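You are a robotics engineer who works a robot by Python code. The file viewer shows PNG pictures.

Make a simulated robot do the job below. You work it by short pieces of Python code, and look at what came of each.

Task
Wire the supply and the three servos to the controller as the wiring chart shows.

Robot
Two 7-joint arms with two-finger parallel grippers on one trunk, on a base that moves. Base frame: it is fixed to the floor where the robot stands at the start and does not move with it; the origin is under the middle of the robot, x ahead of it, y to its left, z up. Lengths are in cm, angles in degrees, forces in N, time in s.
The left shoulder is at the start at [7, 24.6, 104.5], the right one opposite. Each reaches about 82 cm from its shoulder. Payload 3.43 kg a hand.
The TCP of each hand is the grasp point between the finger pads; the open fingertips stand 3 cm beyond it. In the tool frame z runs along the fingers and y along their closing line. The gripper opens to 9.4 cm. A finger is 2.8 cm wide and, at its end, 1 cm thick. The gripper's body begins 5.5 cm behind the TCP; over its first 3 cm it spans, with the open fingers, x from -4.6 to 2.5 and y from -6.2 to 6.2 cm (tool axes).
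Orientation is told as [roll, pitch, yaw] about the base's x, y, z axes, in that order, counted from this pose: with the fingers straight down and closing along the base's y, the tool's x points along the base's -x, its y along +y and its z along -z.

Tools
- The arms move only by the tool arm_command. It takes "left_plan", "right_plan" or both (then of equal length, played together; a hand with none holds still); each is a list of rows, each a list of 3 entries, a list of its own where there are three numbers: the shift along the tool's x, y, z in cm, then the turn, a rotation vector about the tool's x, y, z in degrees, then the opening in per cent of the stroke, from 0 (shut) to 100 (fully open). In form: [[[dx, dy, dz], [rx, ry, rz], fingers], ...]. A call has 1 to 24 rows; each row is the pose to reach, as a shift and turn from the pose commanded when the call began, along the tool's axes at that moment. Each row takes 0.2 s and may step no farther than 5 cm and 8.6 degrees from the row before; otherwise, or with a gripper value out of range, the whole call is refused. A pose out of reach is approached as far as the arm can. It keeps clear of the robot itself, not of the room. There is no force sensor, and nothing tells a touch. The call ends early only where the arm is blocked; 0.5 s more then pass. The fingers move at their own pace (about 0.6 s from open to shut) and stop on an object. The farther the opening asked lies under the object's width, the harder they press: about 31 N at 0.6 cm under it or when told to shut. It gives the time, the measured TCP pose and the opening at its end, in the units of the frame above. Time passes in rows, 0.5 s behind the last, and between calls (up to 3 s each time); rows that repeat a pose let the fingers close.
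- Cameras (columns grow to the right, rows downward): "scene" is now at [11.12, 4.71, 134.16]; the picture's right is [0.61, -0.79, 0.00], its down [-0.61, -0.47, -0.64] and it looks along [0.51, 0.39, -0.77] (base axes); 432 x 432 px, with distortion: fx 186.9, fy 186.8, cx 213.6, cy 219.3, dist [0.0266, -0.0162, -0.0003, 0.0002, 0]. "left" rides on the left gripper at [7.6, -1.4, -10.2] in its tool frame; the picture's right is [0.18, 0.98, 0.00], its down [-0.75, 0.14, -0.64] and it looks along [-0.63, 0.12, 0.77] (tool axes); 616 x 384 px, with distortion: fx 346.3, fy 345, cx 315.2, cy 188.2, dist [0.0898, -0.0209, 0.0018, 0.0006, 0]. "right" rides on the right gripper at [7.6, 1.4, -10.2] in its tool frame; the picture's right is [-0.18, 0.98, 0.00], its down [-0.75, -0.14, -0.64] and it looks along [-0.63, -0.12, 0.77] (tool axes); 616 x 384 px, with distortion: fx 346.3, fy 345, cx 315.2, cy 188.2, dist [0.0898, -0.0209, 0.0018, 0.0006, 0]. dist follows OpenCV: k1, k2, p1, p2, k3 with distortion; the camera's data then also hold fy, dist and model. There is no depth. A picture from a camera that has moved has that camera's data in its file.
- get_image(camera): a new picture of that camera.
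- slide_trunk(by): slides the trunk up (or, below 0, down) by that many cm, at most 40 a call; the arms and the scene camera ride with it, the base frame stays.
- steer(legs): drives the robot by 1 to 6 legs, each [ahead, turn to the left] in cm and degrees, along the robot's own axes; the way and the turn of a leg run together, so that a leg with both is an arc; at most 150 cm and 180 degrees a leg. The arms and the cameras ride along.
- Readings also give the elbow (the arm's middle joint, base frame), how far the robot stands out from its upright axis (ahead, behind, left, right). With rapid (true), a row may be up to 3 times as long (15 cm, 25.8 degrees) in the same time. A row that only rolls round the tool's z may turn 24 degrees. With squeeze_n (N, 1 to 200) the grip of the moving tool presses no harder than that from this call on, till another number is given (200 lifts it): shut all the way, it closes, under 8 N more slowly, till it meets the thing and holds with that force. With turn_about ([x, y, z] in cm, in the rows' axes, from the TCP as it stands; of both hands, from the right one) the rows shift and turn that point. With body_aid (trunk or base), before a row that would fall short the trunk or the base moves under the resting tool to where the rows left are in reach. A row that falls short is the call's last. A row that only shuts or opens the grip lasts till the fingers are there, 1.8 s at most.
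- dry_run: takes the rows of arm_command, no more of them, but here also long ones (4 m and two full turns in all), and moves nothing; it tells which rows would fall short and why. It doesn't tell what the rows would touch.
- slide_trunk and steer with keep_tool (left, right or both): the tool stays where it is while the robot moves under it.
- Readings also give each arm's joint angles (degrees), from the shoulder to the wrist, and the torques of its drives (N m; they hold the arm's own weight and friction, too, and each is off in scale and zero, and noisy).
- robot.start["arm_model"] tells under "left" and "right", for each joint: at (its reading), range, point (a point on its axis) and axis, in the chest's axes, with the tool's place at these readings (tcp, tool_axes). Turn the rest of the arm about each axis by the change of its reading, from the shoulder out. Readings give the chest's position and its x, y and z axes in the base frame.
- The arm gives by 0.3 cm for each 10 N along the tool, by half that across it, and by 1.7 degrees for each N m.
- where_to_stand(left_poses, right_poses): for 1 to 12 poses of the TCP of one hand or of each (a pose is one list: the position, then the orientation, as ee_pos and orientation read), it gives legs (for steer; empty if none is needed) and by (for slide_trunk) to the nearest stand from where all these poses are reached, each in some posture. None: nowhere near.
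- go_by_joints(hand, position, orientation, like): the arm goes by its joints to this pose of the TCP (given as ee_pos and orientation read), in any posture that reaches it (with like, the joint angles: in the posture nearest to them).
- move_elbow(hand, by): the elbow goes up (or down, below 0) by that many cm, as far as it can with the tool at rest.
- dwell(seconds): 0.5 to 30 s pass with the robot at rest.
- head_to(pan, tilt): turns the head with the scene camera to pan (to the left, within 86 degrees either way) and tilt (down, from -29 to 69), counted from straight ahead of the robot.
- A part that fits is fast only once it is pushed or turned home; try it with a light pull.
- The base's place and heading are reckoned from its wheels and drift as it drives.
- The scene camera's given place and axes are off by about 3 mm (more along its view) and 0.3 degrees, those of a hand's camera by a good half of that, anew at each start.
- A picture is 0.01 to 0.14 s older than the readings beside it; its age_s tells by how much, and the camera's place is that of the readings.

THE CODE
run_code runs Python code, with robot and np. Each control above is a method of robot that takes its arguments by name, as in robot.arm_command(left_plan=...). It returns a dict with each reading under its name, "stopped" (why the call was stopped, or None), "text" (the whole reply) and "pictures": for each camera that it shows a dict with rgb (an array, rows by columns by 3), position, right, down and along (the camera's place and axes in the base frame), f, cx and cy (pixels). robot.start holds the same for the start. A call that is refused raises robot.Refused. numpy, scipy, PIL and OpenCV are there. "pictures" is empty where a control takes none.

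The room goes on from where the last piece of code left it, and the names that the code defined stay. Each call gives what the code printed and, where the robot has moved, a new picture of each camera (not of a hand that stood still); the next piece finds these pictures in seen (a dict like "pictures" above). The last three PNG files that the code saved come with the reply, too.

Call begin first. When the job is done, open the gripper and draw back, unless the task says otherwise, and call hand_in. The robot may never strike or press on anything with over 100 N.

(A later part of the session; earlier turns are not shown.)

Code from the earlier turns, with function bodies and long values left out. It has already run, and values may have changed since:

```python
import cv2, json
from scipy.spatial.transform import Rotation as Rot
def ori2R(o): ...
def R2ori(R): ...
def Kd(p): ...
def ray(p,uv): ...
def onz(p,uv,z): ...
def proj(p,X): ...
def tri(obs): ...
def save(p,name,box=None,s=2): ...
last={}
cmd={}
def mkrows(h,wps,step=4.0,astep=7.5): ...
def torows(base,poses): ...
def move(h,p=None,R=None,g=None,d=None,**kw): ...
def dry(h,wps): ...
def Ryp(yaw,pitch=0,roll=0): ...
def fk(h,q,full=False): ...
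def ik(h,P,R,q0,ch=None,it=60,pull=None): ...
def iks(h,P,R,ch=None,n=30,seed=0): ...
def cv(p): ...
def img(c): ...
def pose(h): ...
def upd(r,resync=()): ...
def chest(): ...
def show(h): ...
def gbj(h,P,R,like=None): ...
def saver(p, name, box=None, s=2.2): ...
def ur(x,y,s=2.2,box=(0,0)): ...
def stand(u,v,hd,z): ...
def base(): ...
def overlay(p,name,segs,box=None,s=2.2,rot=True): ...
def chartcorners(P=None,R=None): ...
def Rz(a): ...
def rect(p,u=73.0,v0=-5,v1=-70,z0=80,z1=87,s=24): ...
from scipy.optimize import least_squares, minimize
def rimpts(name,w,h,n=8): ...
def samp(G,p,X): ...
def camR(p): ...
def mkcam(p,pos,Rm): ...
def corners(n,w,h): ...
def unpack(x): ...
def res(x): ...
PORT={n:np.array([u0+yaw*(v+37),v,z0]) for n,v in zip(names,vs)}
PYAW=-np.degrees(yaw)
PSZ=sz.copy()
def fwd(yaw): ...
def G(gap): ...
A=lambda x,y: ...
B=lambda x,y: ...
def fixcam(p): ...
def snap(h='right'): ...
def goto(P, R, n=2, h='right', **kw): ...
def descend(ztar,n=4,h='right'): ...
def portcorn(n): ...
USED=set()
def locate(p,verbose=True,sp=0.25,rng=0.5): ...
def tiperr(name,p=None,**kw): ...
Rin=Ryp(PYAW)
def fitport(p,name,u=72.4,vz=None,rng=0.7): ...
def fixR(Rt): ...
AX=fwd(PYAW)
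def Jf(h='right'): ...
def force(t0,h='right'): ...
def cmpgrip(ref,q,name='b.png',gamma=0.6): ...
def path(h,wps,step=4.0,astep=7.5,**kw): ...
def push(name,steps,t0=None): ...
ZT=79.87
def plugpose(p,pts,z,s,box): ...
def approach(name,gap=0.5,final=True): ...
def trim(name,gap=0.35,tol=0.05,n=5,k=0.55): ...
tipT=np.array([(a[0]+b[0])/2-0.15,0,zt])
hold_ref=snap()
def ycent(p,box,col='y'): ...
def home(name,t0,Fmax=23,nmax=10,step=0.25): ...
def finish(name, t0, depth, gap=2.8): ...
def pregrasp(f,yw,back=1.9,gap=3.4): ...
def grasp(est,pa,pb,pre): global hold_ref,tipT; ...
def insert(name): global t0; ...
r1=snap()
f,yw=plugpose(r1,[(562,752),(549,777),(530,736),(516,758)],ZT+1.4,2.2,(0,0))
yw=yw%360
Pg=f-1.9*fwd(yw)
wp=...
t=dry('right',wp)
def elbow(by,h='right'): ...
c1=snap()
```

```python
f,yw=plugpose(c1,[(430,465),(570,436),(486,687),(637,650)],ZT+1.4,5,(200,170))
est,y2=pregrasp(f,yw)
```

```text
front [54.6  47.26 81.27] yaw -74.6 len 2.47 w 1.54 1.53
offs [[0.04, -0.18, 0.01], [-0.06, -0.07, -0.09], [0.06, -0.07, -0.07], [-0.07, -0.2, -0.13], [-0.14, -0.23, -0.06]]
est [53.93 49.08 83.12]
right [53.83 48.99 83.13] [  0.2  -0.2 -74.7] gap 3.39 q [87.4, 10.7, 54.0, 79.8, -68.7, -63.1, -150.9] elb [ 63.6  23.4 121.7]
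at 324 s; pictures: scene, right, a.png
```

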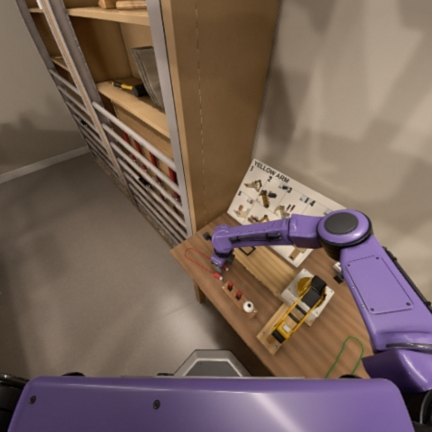

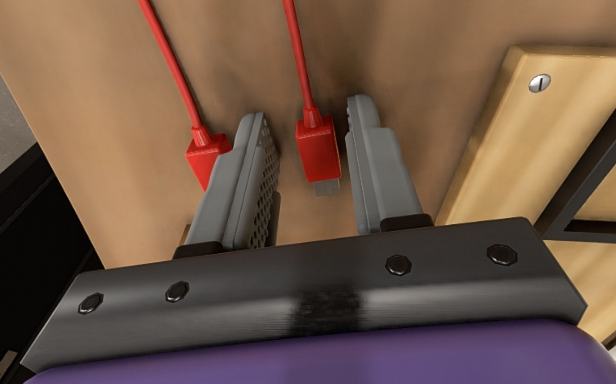

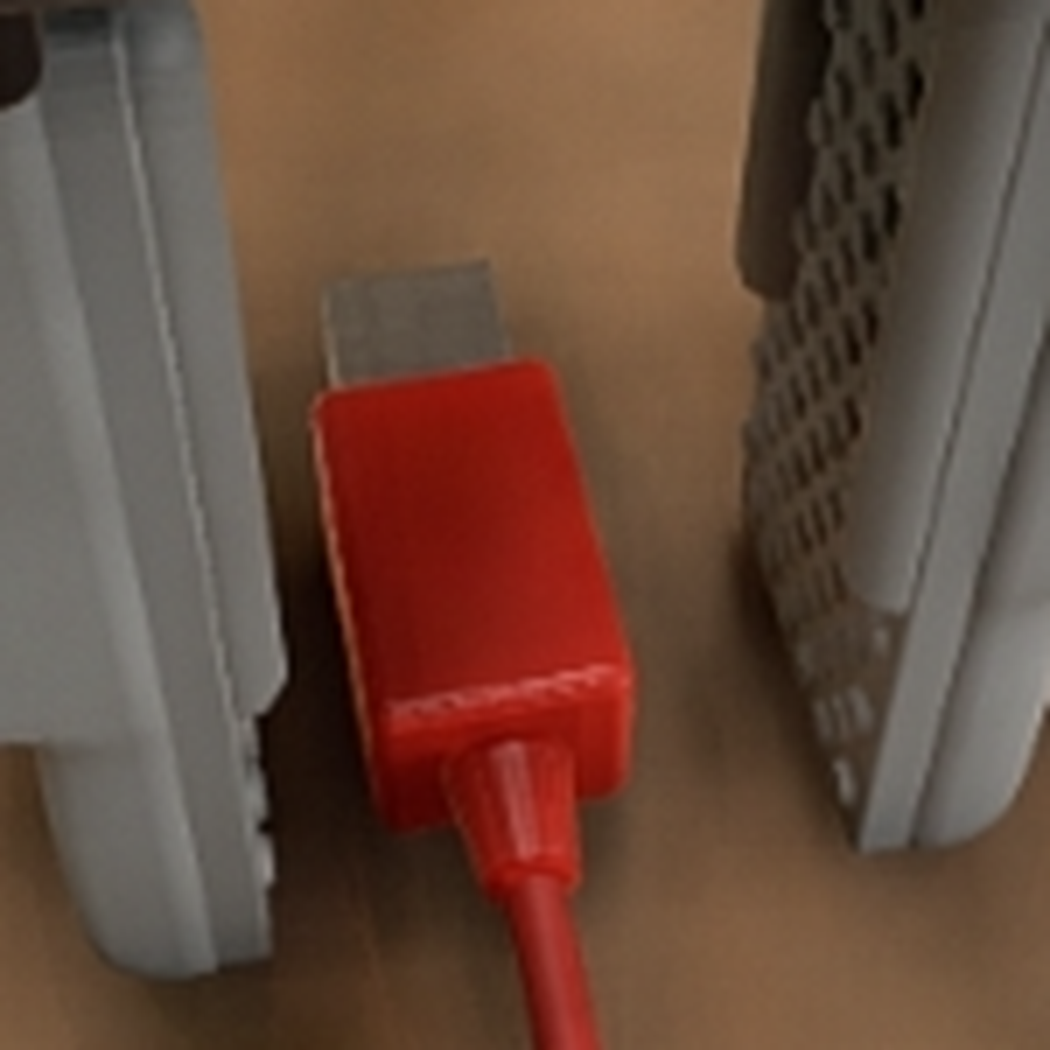

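```python
grasp(est,(322,283),(488,258),y2)
Rr=cmd['right'][1]
wp=[([53.5,51,92],Rr,0),([51,54,106],Rr,0),([50,52,122],Rr,0),([50,49,133],Rr,0)]
t=dry('right',wp); print(t)
if 'every row' in t:
    path('right',wp,step=1.5); show('right'); robot.dwell(seconds=1)
    sc=img('scene'); lf=img('left'); save(sc,'a.png',(120,130,320,350),4); save(lf,'b.png',(0,0,300,230),4)
```

```text
[-3.00011812  0.83129608  2.182     ] [-3.0154767  -0.31182947  2.182     ]
[-3.15779741  0.          2.552     ]
right [53.81 49.03 83.1 ] [  0.2  -0.3 -74.7] gap 1.49 q [87.3, 10.6, 54.0, 79.6, -68.7, -63.2, -150.9] elb [ 63.4  23.5 122.1]
every row is in reach
right [ 50.02  48.83 132.94] [  0.2  -0.3 -74.7] gap 1.49 q [137.5, 11.9, 72.8, 75.3, -2.9, -120.8, -136.0] elb [ 58.   16.9 145.6]
at 334 s; pictures: scene, right, c.png, a.png, b.png
```

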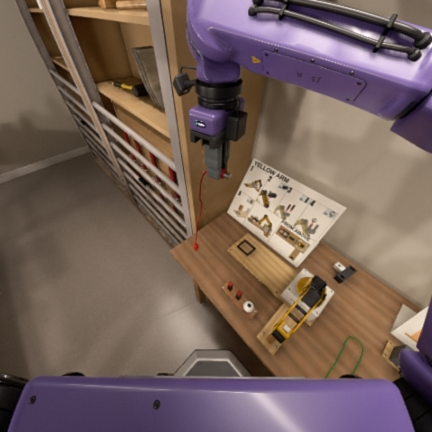

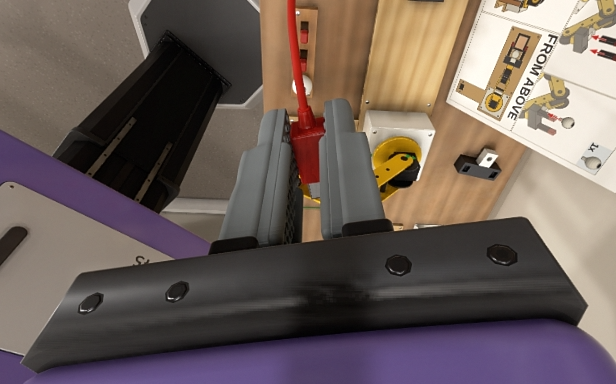

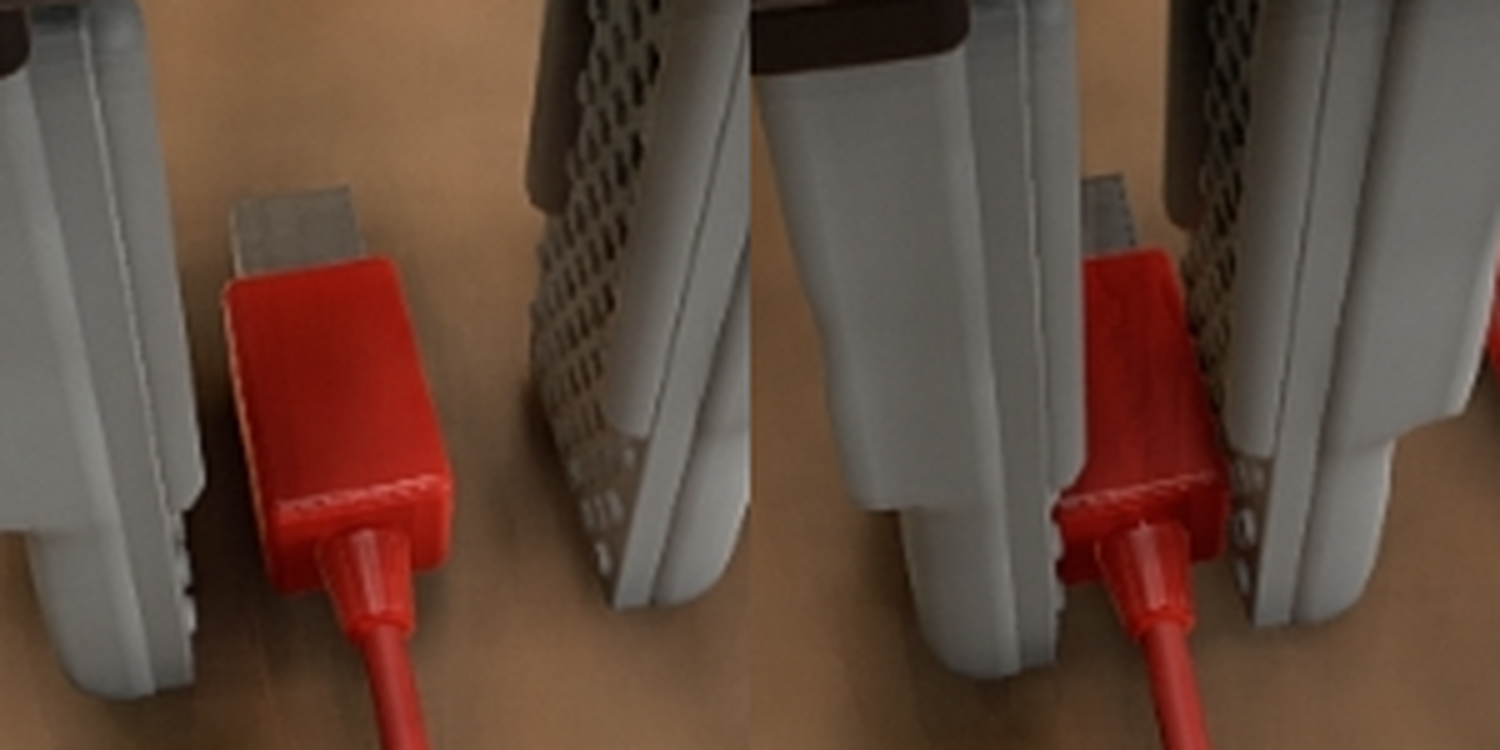

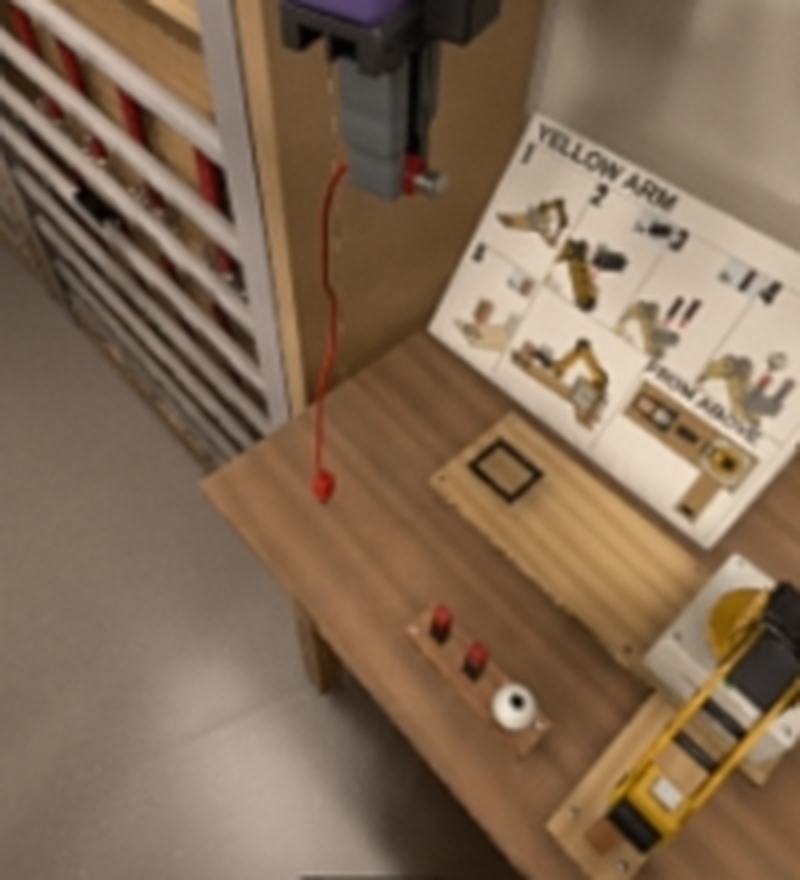

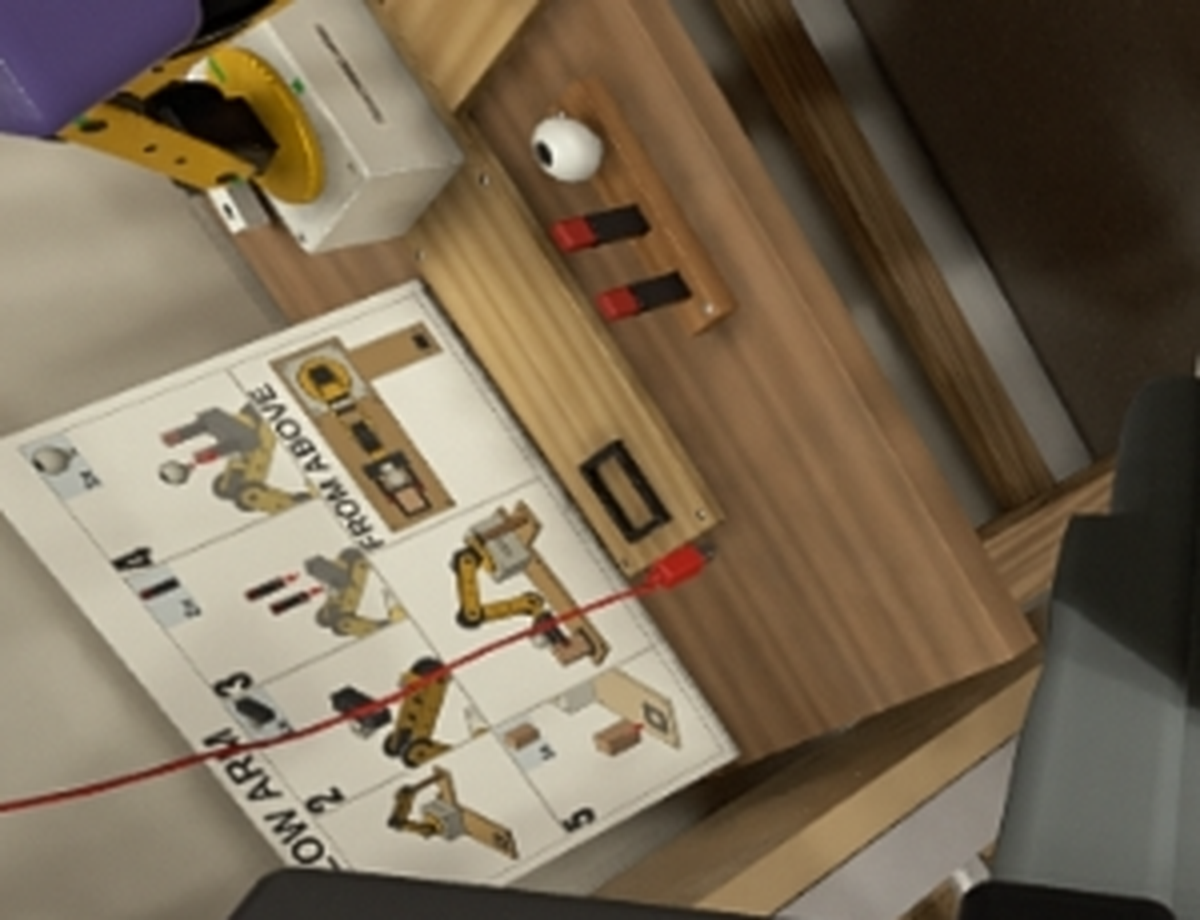

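```python
print(tri([(sc,(120+323/4,130+500/4)),(lf,(716/4,549/4))]))
red_tipT=tipT.copy(); red_ref=hold_ref
upd(robot.steer(legs=[[-35.5,0]]),['left','right']); print(base()); show('right')
c,hd=base(); 
def rel(x,y,z): 
    c,Rc=chest(); p=c+Rc@[x,y,0]; p[2]=z; return p
wp=[(rel(44,-4,133),Ryp(200),0),(rel(43,-8,133),Ryp(120),0),(rel(42,-12,133),Ryp(hd),0)]
t=dry('right',wp); print(t)
if 'every row' in t:
    path('right',wp,step=1.5,astep=6); show('right')
```

```text
(array([47.52199186, 54.93887706, 91.14862619]), [array([-0.3, -1.3]), array([ 0.3, -2. ])])
(array([ -4.5, -11.6, 124.8]), np.float64(49.2))
right [ 26.11  22.62 133.  ] [  0.2  -0.3 -74.2] gap 1.49 q [137.5, 11.9, 72.8, 75.3, -2.9, -120.9, -136.0] elb [ 34.3  -9.3 145.7]
right hand would fall short: row 3 (row 3: joint 6, 7 at its end (1 is at the shoulder); short by 0.6 cm and 41.0 degrees; another posture of the arm reaches the last pose; with body_aid the robot looks for a place from which the rows are in reach)
at 341 s; pictures: scene, right, left
```

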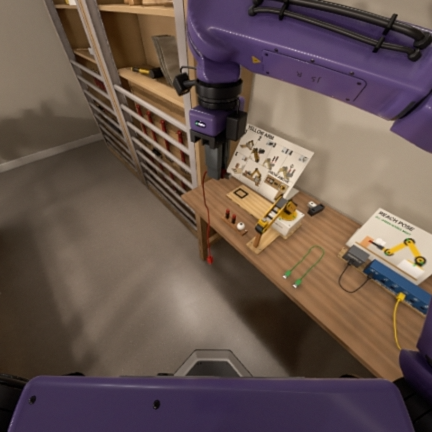

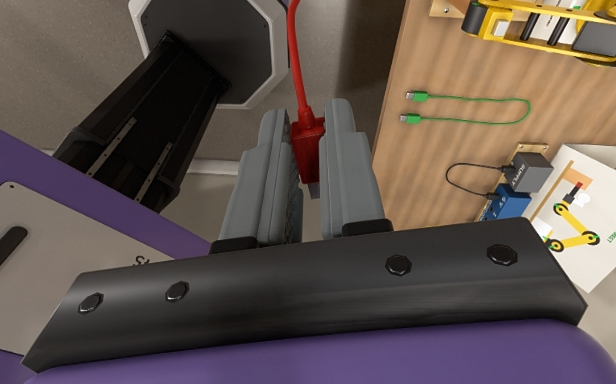

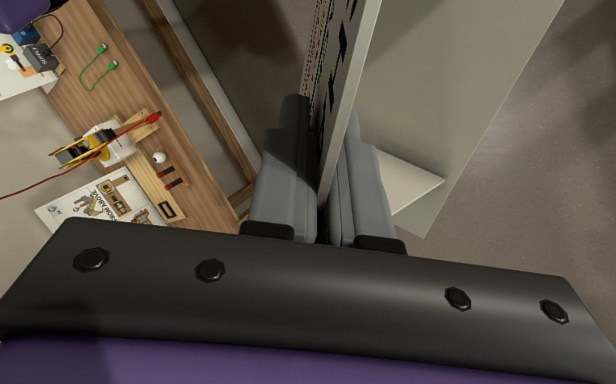

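```python
P0=cmd['right'][0].copy()
for yw_ in (210,140,90,hd):
    t=dry('right',[(P0,Ryp(yw_),0)])
    if 'every row' not in t: print(t); break
    path('right',[(P0,Ryp(yw_),0)],astep=8); show('right')
```

```text
right [ 26.13  22.58 132.86] [ 2.000e-01 -1.000e-01 -1.498e+02] gap 1.49 q [152.1, 4.2, 51.0, 75.3, 11.1, -108.8, -79.0] elb [ 28.4 -10.7 149.3]
right [ 26.12  22.53 132.95] [0.0e+00 1.0e-01 1.4e+02] gap 1.49 q [162.1, -6.4, 34.4, 75.4, 27.7, -104.3, -23.1] elb [ 22.4 -10.9 151.4]
right [ 26.1   22.6  133.03] [ 0.1  0.3 89.9] gap 1.49 q [161.5, -6.1, 35.0, 75.0, 27.1, -104.6, 27.7] elb [ 22.7 -10.8 151.3]
right [ 25.94  22.66 132.92] [-0.3  0.1 49.1] gap 1.49 q [161.8, -6.2, 34.8, 75.4, 27.2, -104.3, 68.0] elb [ 22.4 -11.  151.3]
at 352 s; pictures: scene, right
```

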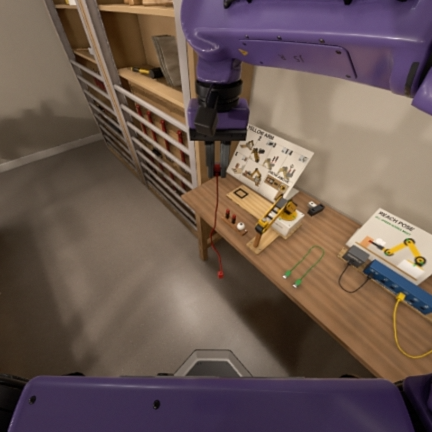

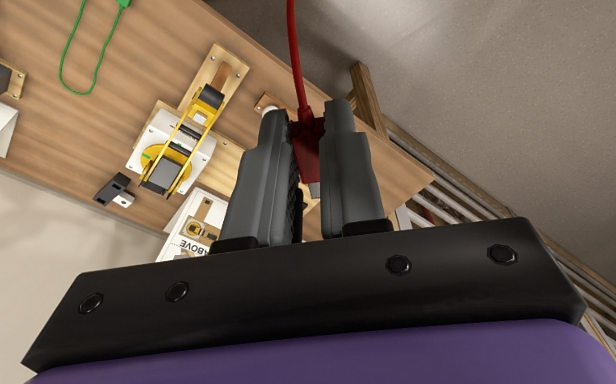

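```python
wp=[(rel(42,-12,133),Ryp(hd),0)]
t=dry('right',wp); print(t)
if 'every row' in t:
    path('right',wp,step=1.5); show('right')
upd(robot.steer(legs=[[0,-49]]),['left','right']); print(base())
c,hd=base()
if abs(hd)>1.5: upd(robot.steer(legs=[[0,-hd]]),['left','right']); print(base())
upd(robot.steer(legs=[[28.5,0]]),['left','right']); print(base()); show('right'); print(chartcorners().round(0).tolist())
robot.dwell(seconds=3)
r2=snap(); overlay(r2,'a.png',[[X] for X in PORT.values()])
```

```text
every row is in reach
right [ 32.34  12.43 132.85] [-0.3  0.1 49.2] gap 1.49 q [159.7, 26.4, 49.9, 96.5, 3.0, -109.5, 82.2] elb [ 34.4 -21.1 149.4]
(array([ -4.2, -11.6, 124.7]), np.float64(-0.2))
(array([ 23.3, -11.9, 124.8]), np.float64(-0.2))
right [ 65.32 -24.03 133.03] [-0.1 -0.1 -0.1] gap 1.49 q [159.7, 26.2, 49.8, 96.3, 3.1, -109.5, 82.1] elb [ 41.9 -47.2 149.5]
[[9.0, 37.0, 111.0], [10.0, 52.0, 137.0], [52.0, 51.0, 137.0], [51.0, 36.0, 111.0], [9.0, 56.0, 111.0], [51.0, 55.0, 111.0]]
at 366 s; pictures: scene, right, left, a.png
```

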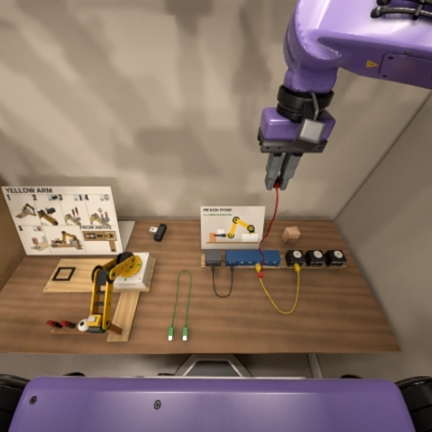

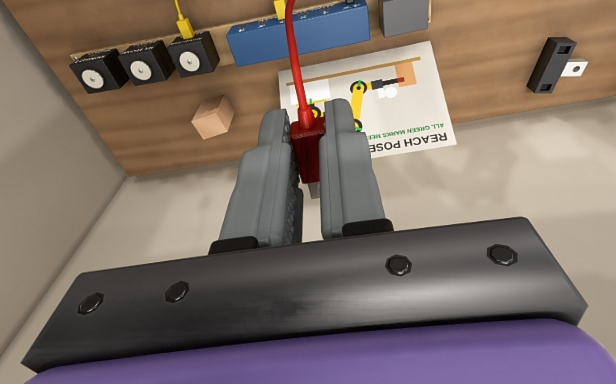

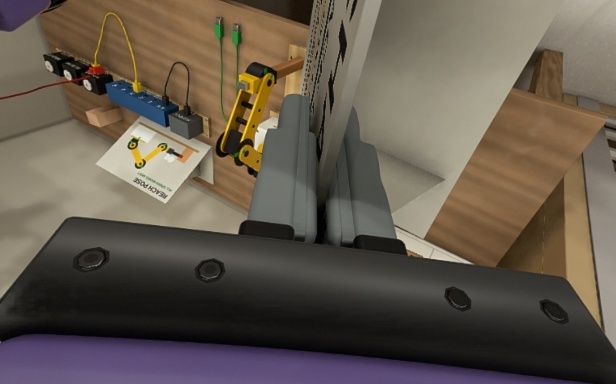

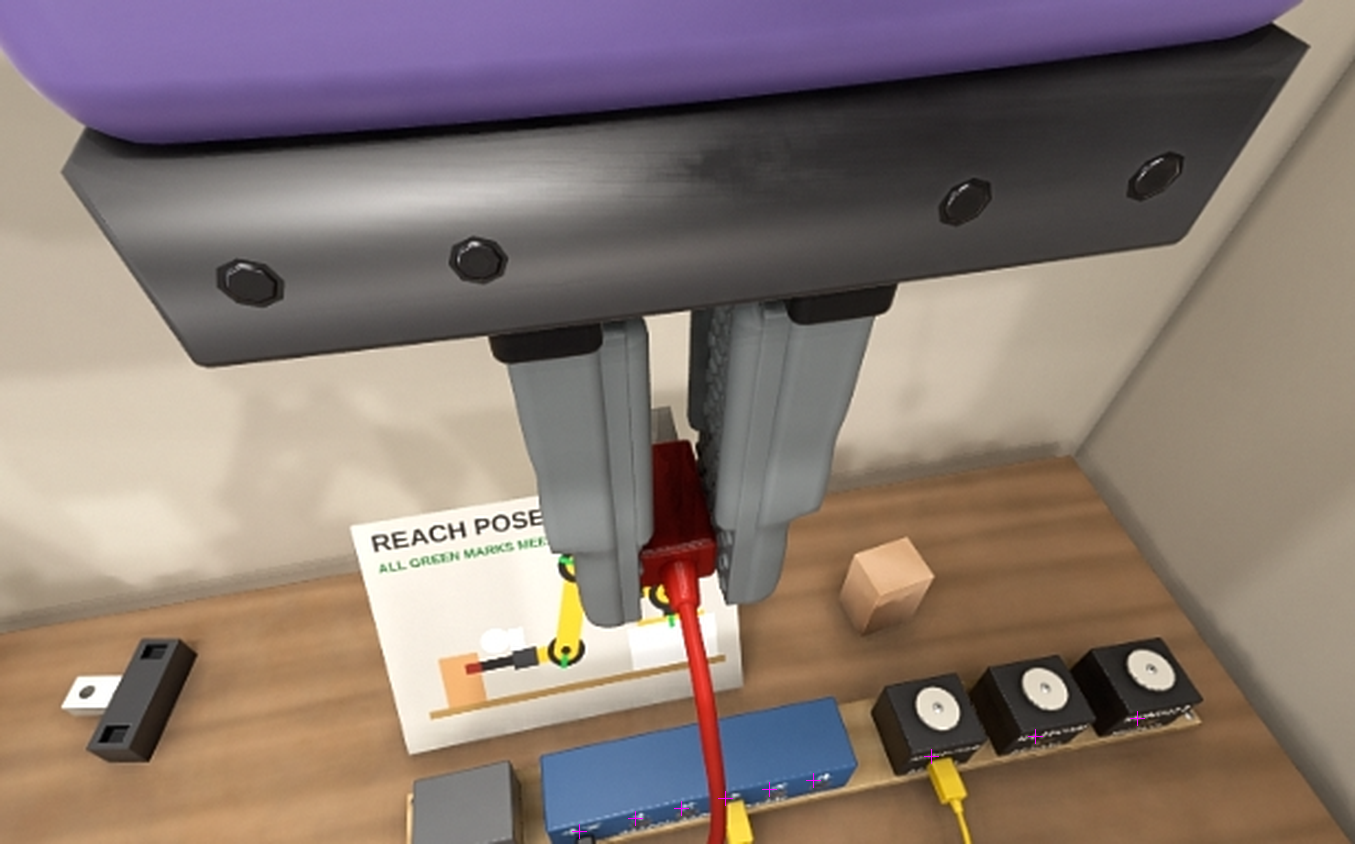

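```python
for zt_ in (125,118,112):
    st=(chest()[0]*[1,1,0]+[0,0,zt_],chest()[1]); print(zt_)
    for P,yw_ in (([52,-41,124],-55),([58,-53,112],-55),([63,-61,100],-50)):
        s=iks('right',P,Ryp(yw_),st,n=16); s=[x for x in s if x[1][5]<0]
        print('  ',P,[(x[0],x[1].tolist(),x[2].tolist()) for x in s[:2]])
```

```text
125
   [52, -41, 124] []
   [58, -53, 112] [(16.0, [123.0, 102.0, 71.0, 128.0, -39.0, -132.0, 131.0], [28.0, -65.0, 123.0]), (12.0, [-54.0, 78.0, -112.0, 128.0, -38.0, -133.0, 132.0], [28.0, -65.0, 122.0])]
   [63, -61, 100] [(35.0, [95.0, 96.0, 76.0, 109.0, -64.0, -97.0, 93.0], [30.0, -66.0, 124.0]), (35.0, [128.0, 98.0, 45.0, 109.0, -65.0, -103.0, 95.0], [30.0, -65.0, 122.0])]
118
   [52, -41, 124] [(1.0, [-5.0, 105.0, -129.0, 127.0, 15.0, -150.0, 171.0], [33.0, -64.0, 128.0])]
   [58, -53, 112] [(14.0, [129.0, 97.0, 76.0, 124.0, -17.0, -150.0, 146.0], [30.0, -66.0, 117.0]), (1.0, [54.0, 102.0, 146.0, 124.0, -26.0, -129.0, 128.0], [28.0, -65.0, 123.0])]
   [63, -61, 100] [(34.0, [98.0, 97.0, 84.0, 110.0, -53.0, -113.0, 100.0], [30.0, -66.0, 118.0]), (22.0, [148.0, 101.0, 39.0, 110.0, -53.0, -124.0, 106.0], [30.0, -65.0, 114.0])]
112
   [52, -41, 124] [(1.0, [2.0, 115.0, -132.0, 116.0, 27.0, -156.0, 171.0], [31.0, -62.0, 126.0])]
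   [58, -53, 112] [(1.0, [169.0, -22.0, -45.0, 118.0, 49.0, -85.0, 27.0], [37.0, -28.0, 139.0])]
   [63, -61, 100] [(36.0, [101.0, 95.0, 91.0, 108.0, -42.0, -127.0, 108.0], [30.0, -66.0, 112.0]), (20.0, [-46.0, 84.0, -120.0, 108.0, -42.0, -132.0, 111.0], [31.0, -66.0, 111.0])]
at 366 s; pictures: none, as the robot has not moved
```

```python
upd(robot.steer(legs=[[-9,0]]),['left','right']); print(base()); show('right')
wp=[([53,-40,130],Ryp(-35),0),([52,-41,126],Ryp(-62),0),([52.5,-43,122],Ryp(-62),0),([57,-53,113],Ryp(-62),0),([62,-62,100],Ryp(-55),0),([64,-62,92],Ryp(-25),0),([66,-58,87],Ryp(0),0)]
print(dry('right',wp))
```

```text
(array([ 14.7, -11.8, 124.7]), np.float64(-0.2))
right [ 56.92 -24.05 132.8 ] [-0.2  0.2 -0.1] gap 1.49 q [159.7, 26.1, 49.7, 96.2, 3.2, -109.6, 82.1] elb [ 32.3 -47.1 149.6]
every row is in reach
at 371 s; pictures: scene, right, left
```

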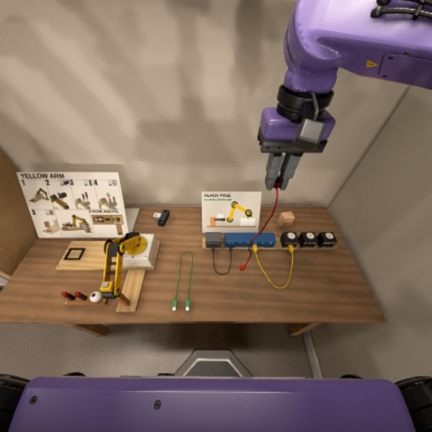

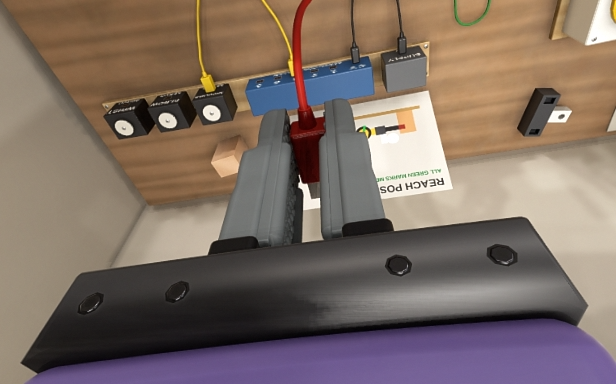

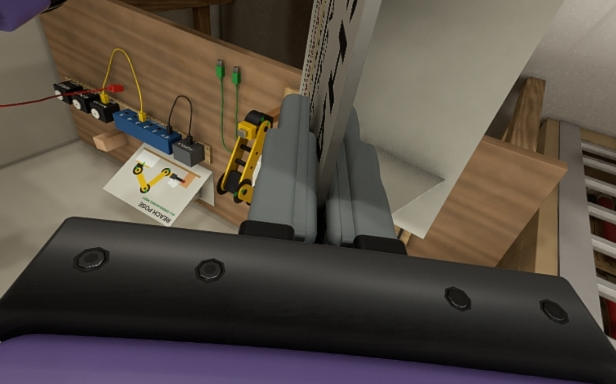

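```python
def cent(p,box,col):
    a=p['rgb'].astype(int); R_,G_,B_=a[...,0],a[...,1],a[...,2]
    m=((R_>110)&(G_<60)&(B_<55)) if col=='r' else ((G_>R_+25)&(G_>B_+25))
    m=cv2.erode(m.astype(np.uint8),np.ones((3,3),np.uint8)); mm=np.zeros_like(m); mm[box[1]:box[3],box[0]:box[2]]=1
    ys,xs=np.nonzero(m*mm); return (float(xs.mean().round(1)),float(ys.mean().round(1))) if len(xs) else None
path('right',wp[:2],step=1,astep=3); show('right'); robot.dwell(seconds=12)
for i in range(4):
    robot.dwell(seconds=0.5); sc=img('scene'); lf=img('left'); a=cent(sc,(230,270,320,340),'r'); b=cent(lf,(80,0,200,110),'r'); print(a,b, tri([(sc,a),(lf,b)])[0].round(1) if a and b else '')
save(sc,'a.png',(180,200,380,370),5); save(lf,'b.png',(0,0,260,160),5)
```

```text
right [ 51.56 -41.1  126.14] [  0.1   0.1 -61.8] gap 1.49 q [159.2, 68.7, 51.0, 119.7, -11.3, -129.2, 154.7] elb [ 27.6 -62.9 135.9]
(286.5, 295.0) (88.0, 33.0) [ 48.4 -36.7  89.1]
(286.6, 294.7) (89.7, 33.0) [ 48.6 -37.   88.5]
(286.5, 294.5) (90.6, 32.8) [ 48.7 -37.1  88.2]
(286.5, 294.5) (91.0, 32.8) [ 48.7 -37.1  88.1]
at 395 s; pictures: scene, right, a.png, b.png
```

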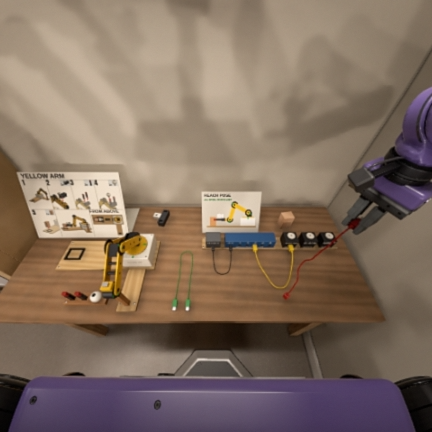

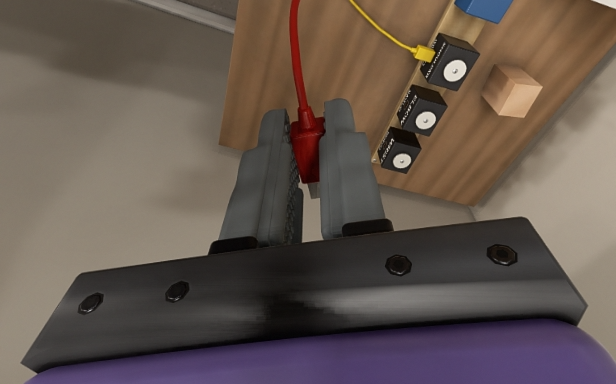

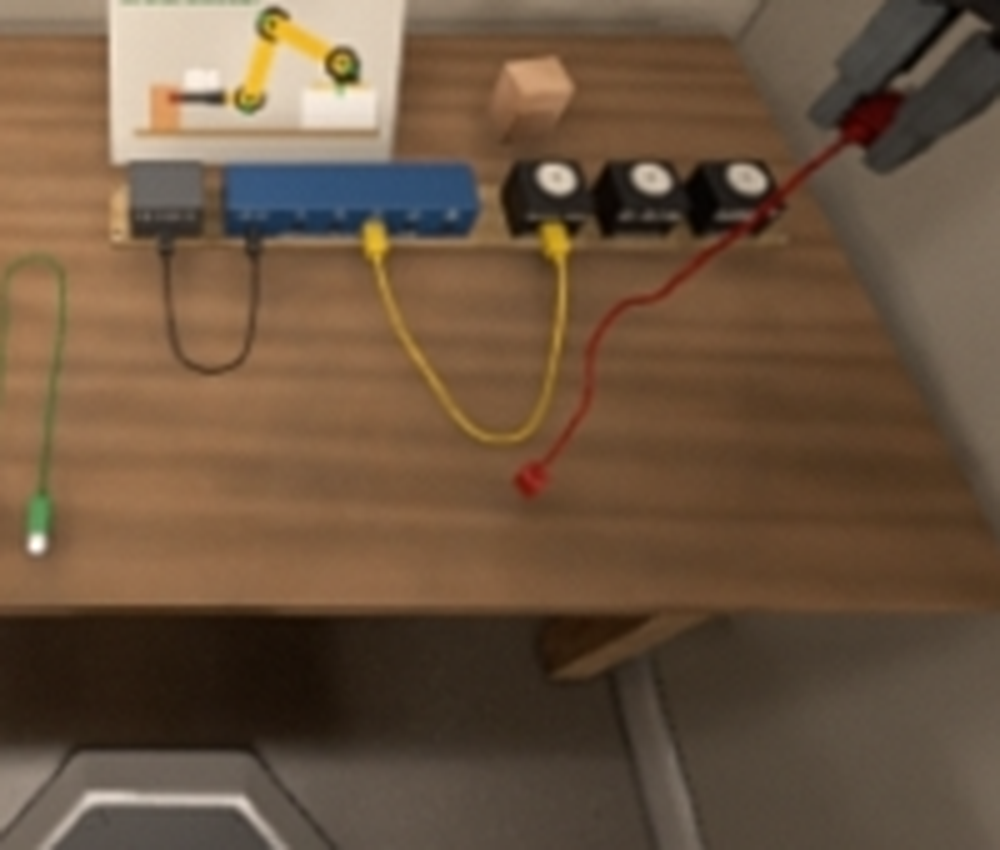

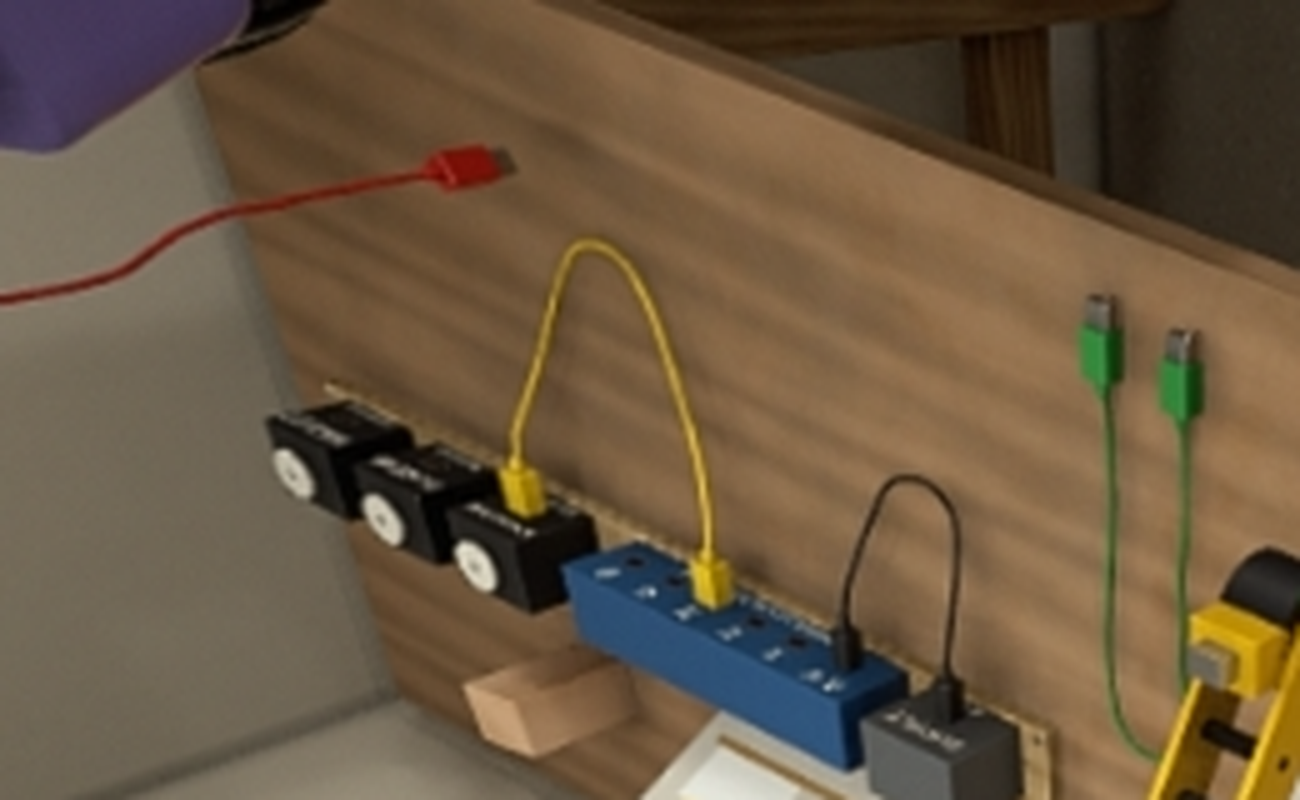

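```python
wp=[([52,-41.5,121],Ryp(-62),0),([53,-44,118.5],Ryp(-62),0),([56,-54,111],Ryp(-62),0),([60,-62,100],Ryp(-55),0),([63,-62,92],Ryp(-25),0),([65,-58,87],Ryp(0),0),([65,-54,86.2],Rin,0)]
t=dry('right',wp); print(t)
if 'every row' in t:
    path('right',wp[:4],step=1.3,astep=5); show('right'); sc0=img('scene')
    path('right',wp[4:],step=1.3,astep=5); show('right')
    sc=img('scene'); lf=img('left'); save(np.hstack([x['rgb'][200:350,220:380] for x in (sc0,sc)]),'b.png',s=4.5)
    r3=snap(); overlay(r3,'a.png',[[X] for X in PORT.values()])
```

```text
every row is in reach
right [ 59.7  -62.04  99.94] [  0.2   0.  -55.3] gap 1.49 q [131.9, 82.0, 35.3, 95.6, -58.7, -91.1, 92.5] elb [ 26.9 -65.2 126.5]
right [ 64.81 -54.19  86.24] [-0.2  0.1  0.1] gap 1.49 q [100.6, 57.3, 40.8, 83.3, -61.1, -59.8, 34.7] elb [ 38.9 -59.8 125.7]
at 405 s; pictures: scene, right, b.png, a.png
```

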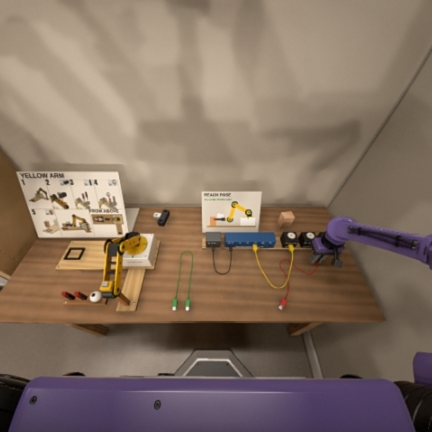

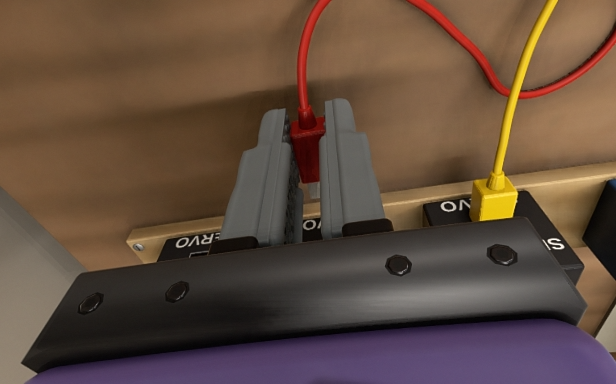

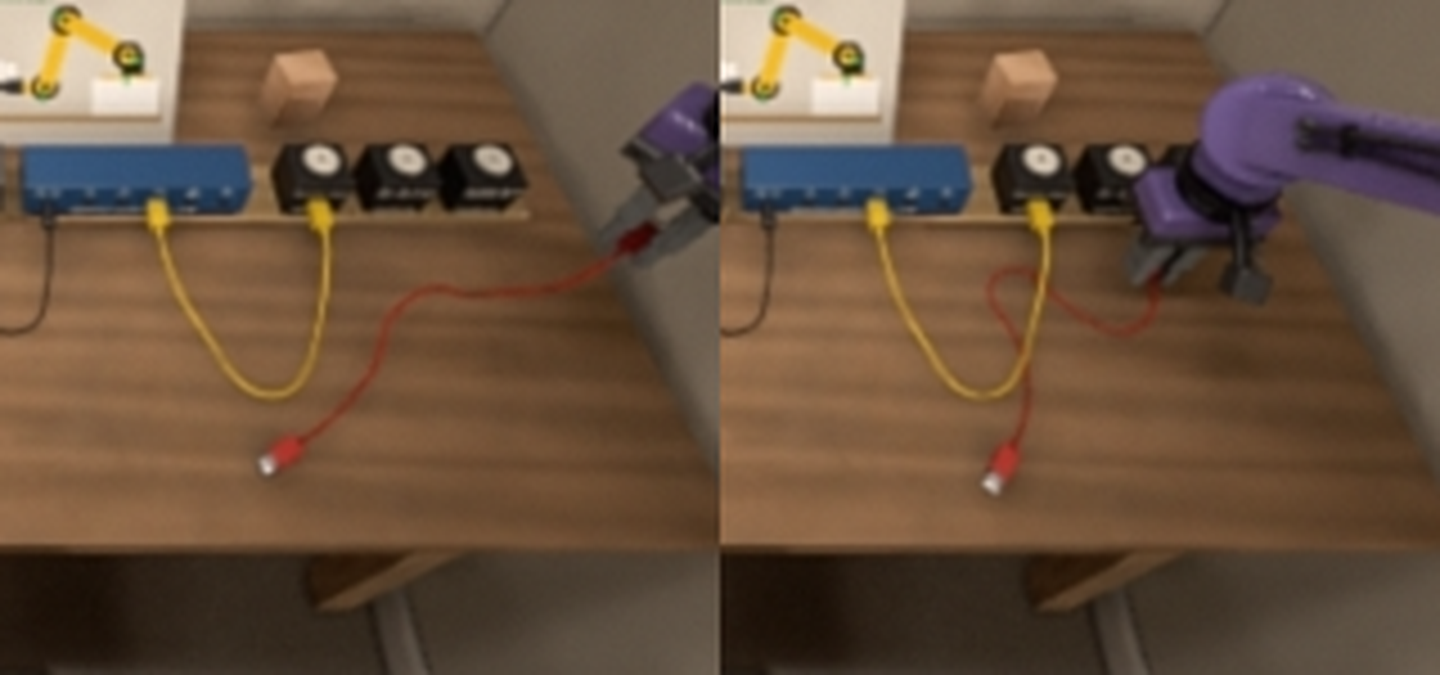

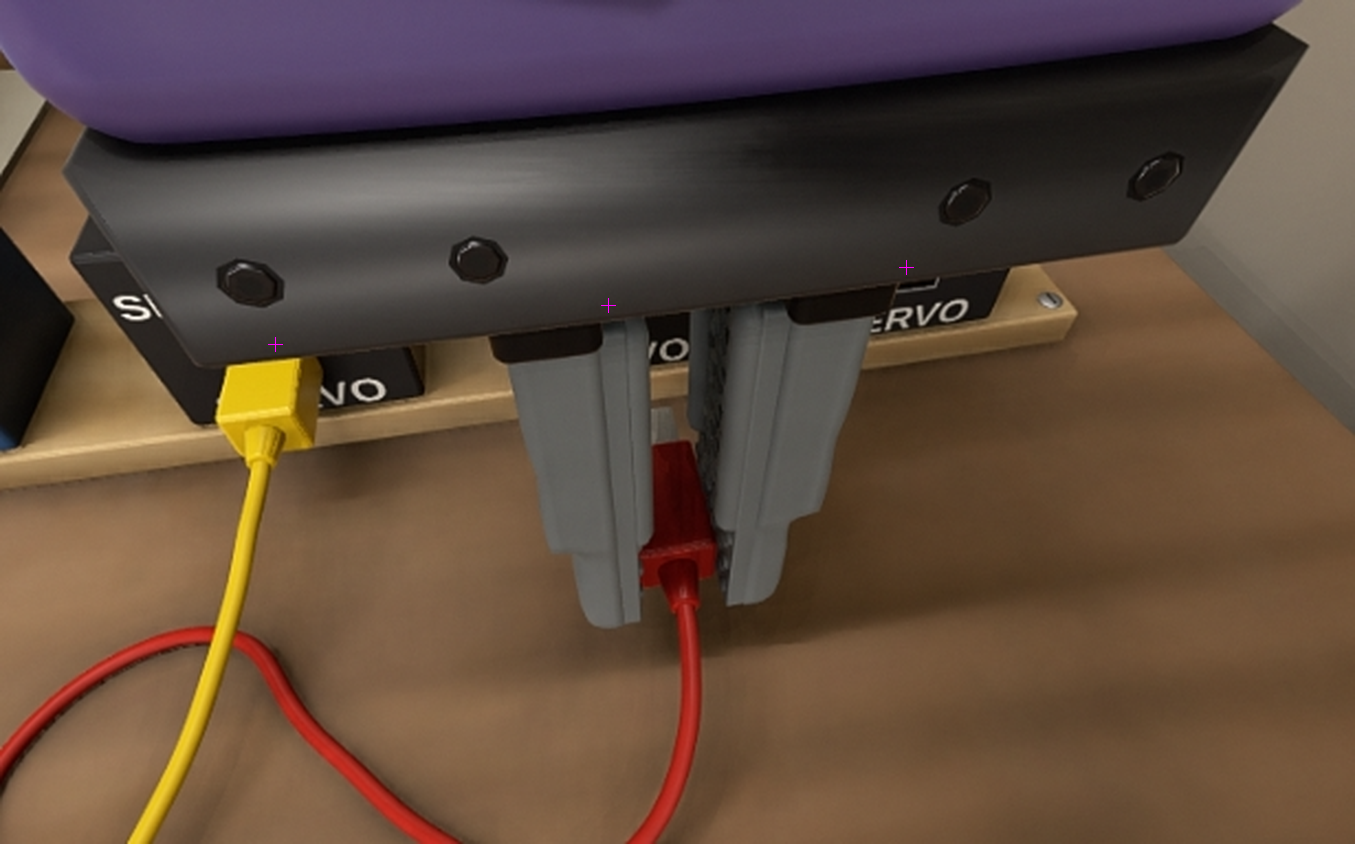

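```python
PORT0={k:v.copy() for k,v in PORT.items()}; PYAW0=PYAW
def relocalize(views,rng=0.9):
    global PYAW,AX,Rin
    ob=[]
    for i,p in enumerate(views):
        for n,X in PORT.items():
            if n in USED: continue
            uv=proj(p,X)[0]
            if abs(p['position'][1]-X[1])>21 or not(12<uv[0]<604 and 10<uv[1]<374): continue
            x,qq=fitport(p,n,u=X[0],vz=X[1:],rng=rng)
            if qq>10 and abs(x[2]-PSZ[0])<0.13 and abs(x[3]-PSZ[1])<0.13:
                print(i,n,(x[:2]-X[1:]).round(2),x[2:].round(2),round(qq))
                ob.append((i,n,proj(p,np.c_[np.full(4,X[0]),corners(0,x[2],x[3])+x[:2]])))
    c0=np.array([72.3,-45,83.2])
    def T(x,X): return (X-c0)@Rz(x[3]).T+c0+x[:3]
    def rs(x):
        dc=x[4:].reshape(-1,6); out=[]
        for i,n,uv in ob:
            p=views[i]; qq=mkcam(p,p['position']+dc[i,:3],Rot.from_rotvec(dc[i,3:],degrees=True).as_matrix()@camR(p))
            out.append(((proj(qq,T(x,portcorn(n)))-uv)/0.2).ravel())
        return np.concatenate(out+[(dc/[.08,.08,.08,.1,.1,.1]).ravel(),x[:4]/[2,2,.1,1]])
    s=least_squares(rs,np.zeros(4+6*len(views)),loss='soft_l1'); print('drift',s.x[:4].round(2),np.sqrt((s.fun**2).mean()))
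    return s.x[:4],{n:T(s.x,X) for n,X in PORT.items()}
V=[]
for P in ([66.5,-50.5,88],[67,-50.5,86.3],[67,-54,86.3],[67,-57.5,86.3],[66.5,-55,88.5]):
    move('right',P,step=1.5); V.append(snap())
dr,newP=relocalize(V)
overlay(V[1],'a.png',[[X] for X in newP.values()])
```

```text
0 5 [ 0.1  -0.55] [1.4 1. ] 45
0 wr [-0.58 -0.52] [1.39 1.01] 33
1 wr [-0.58 -0.39] [1.38 1.01] 33
2 wr [-0.56 -0.44] [1.41 1.02] 40
4 wr [-0.37 -0.42] [1.38 1.  ] 27
drift [-0.34 -0.25 -0.08  0.06] 0.29705186395197664
at 411 s; pictures: scene, right, a.png
```

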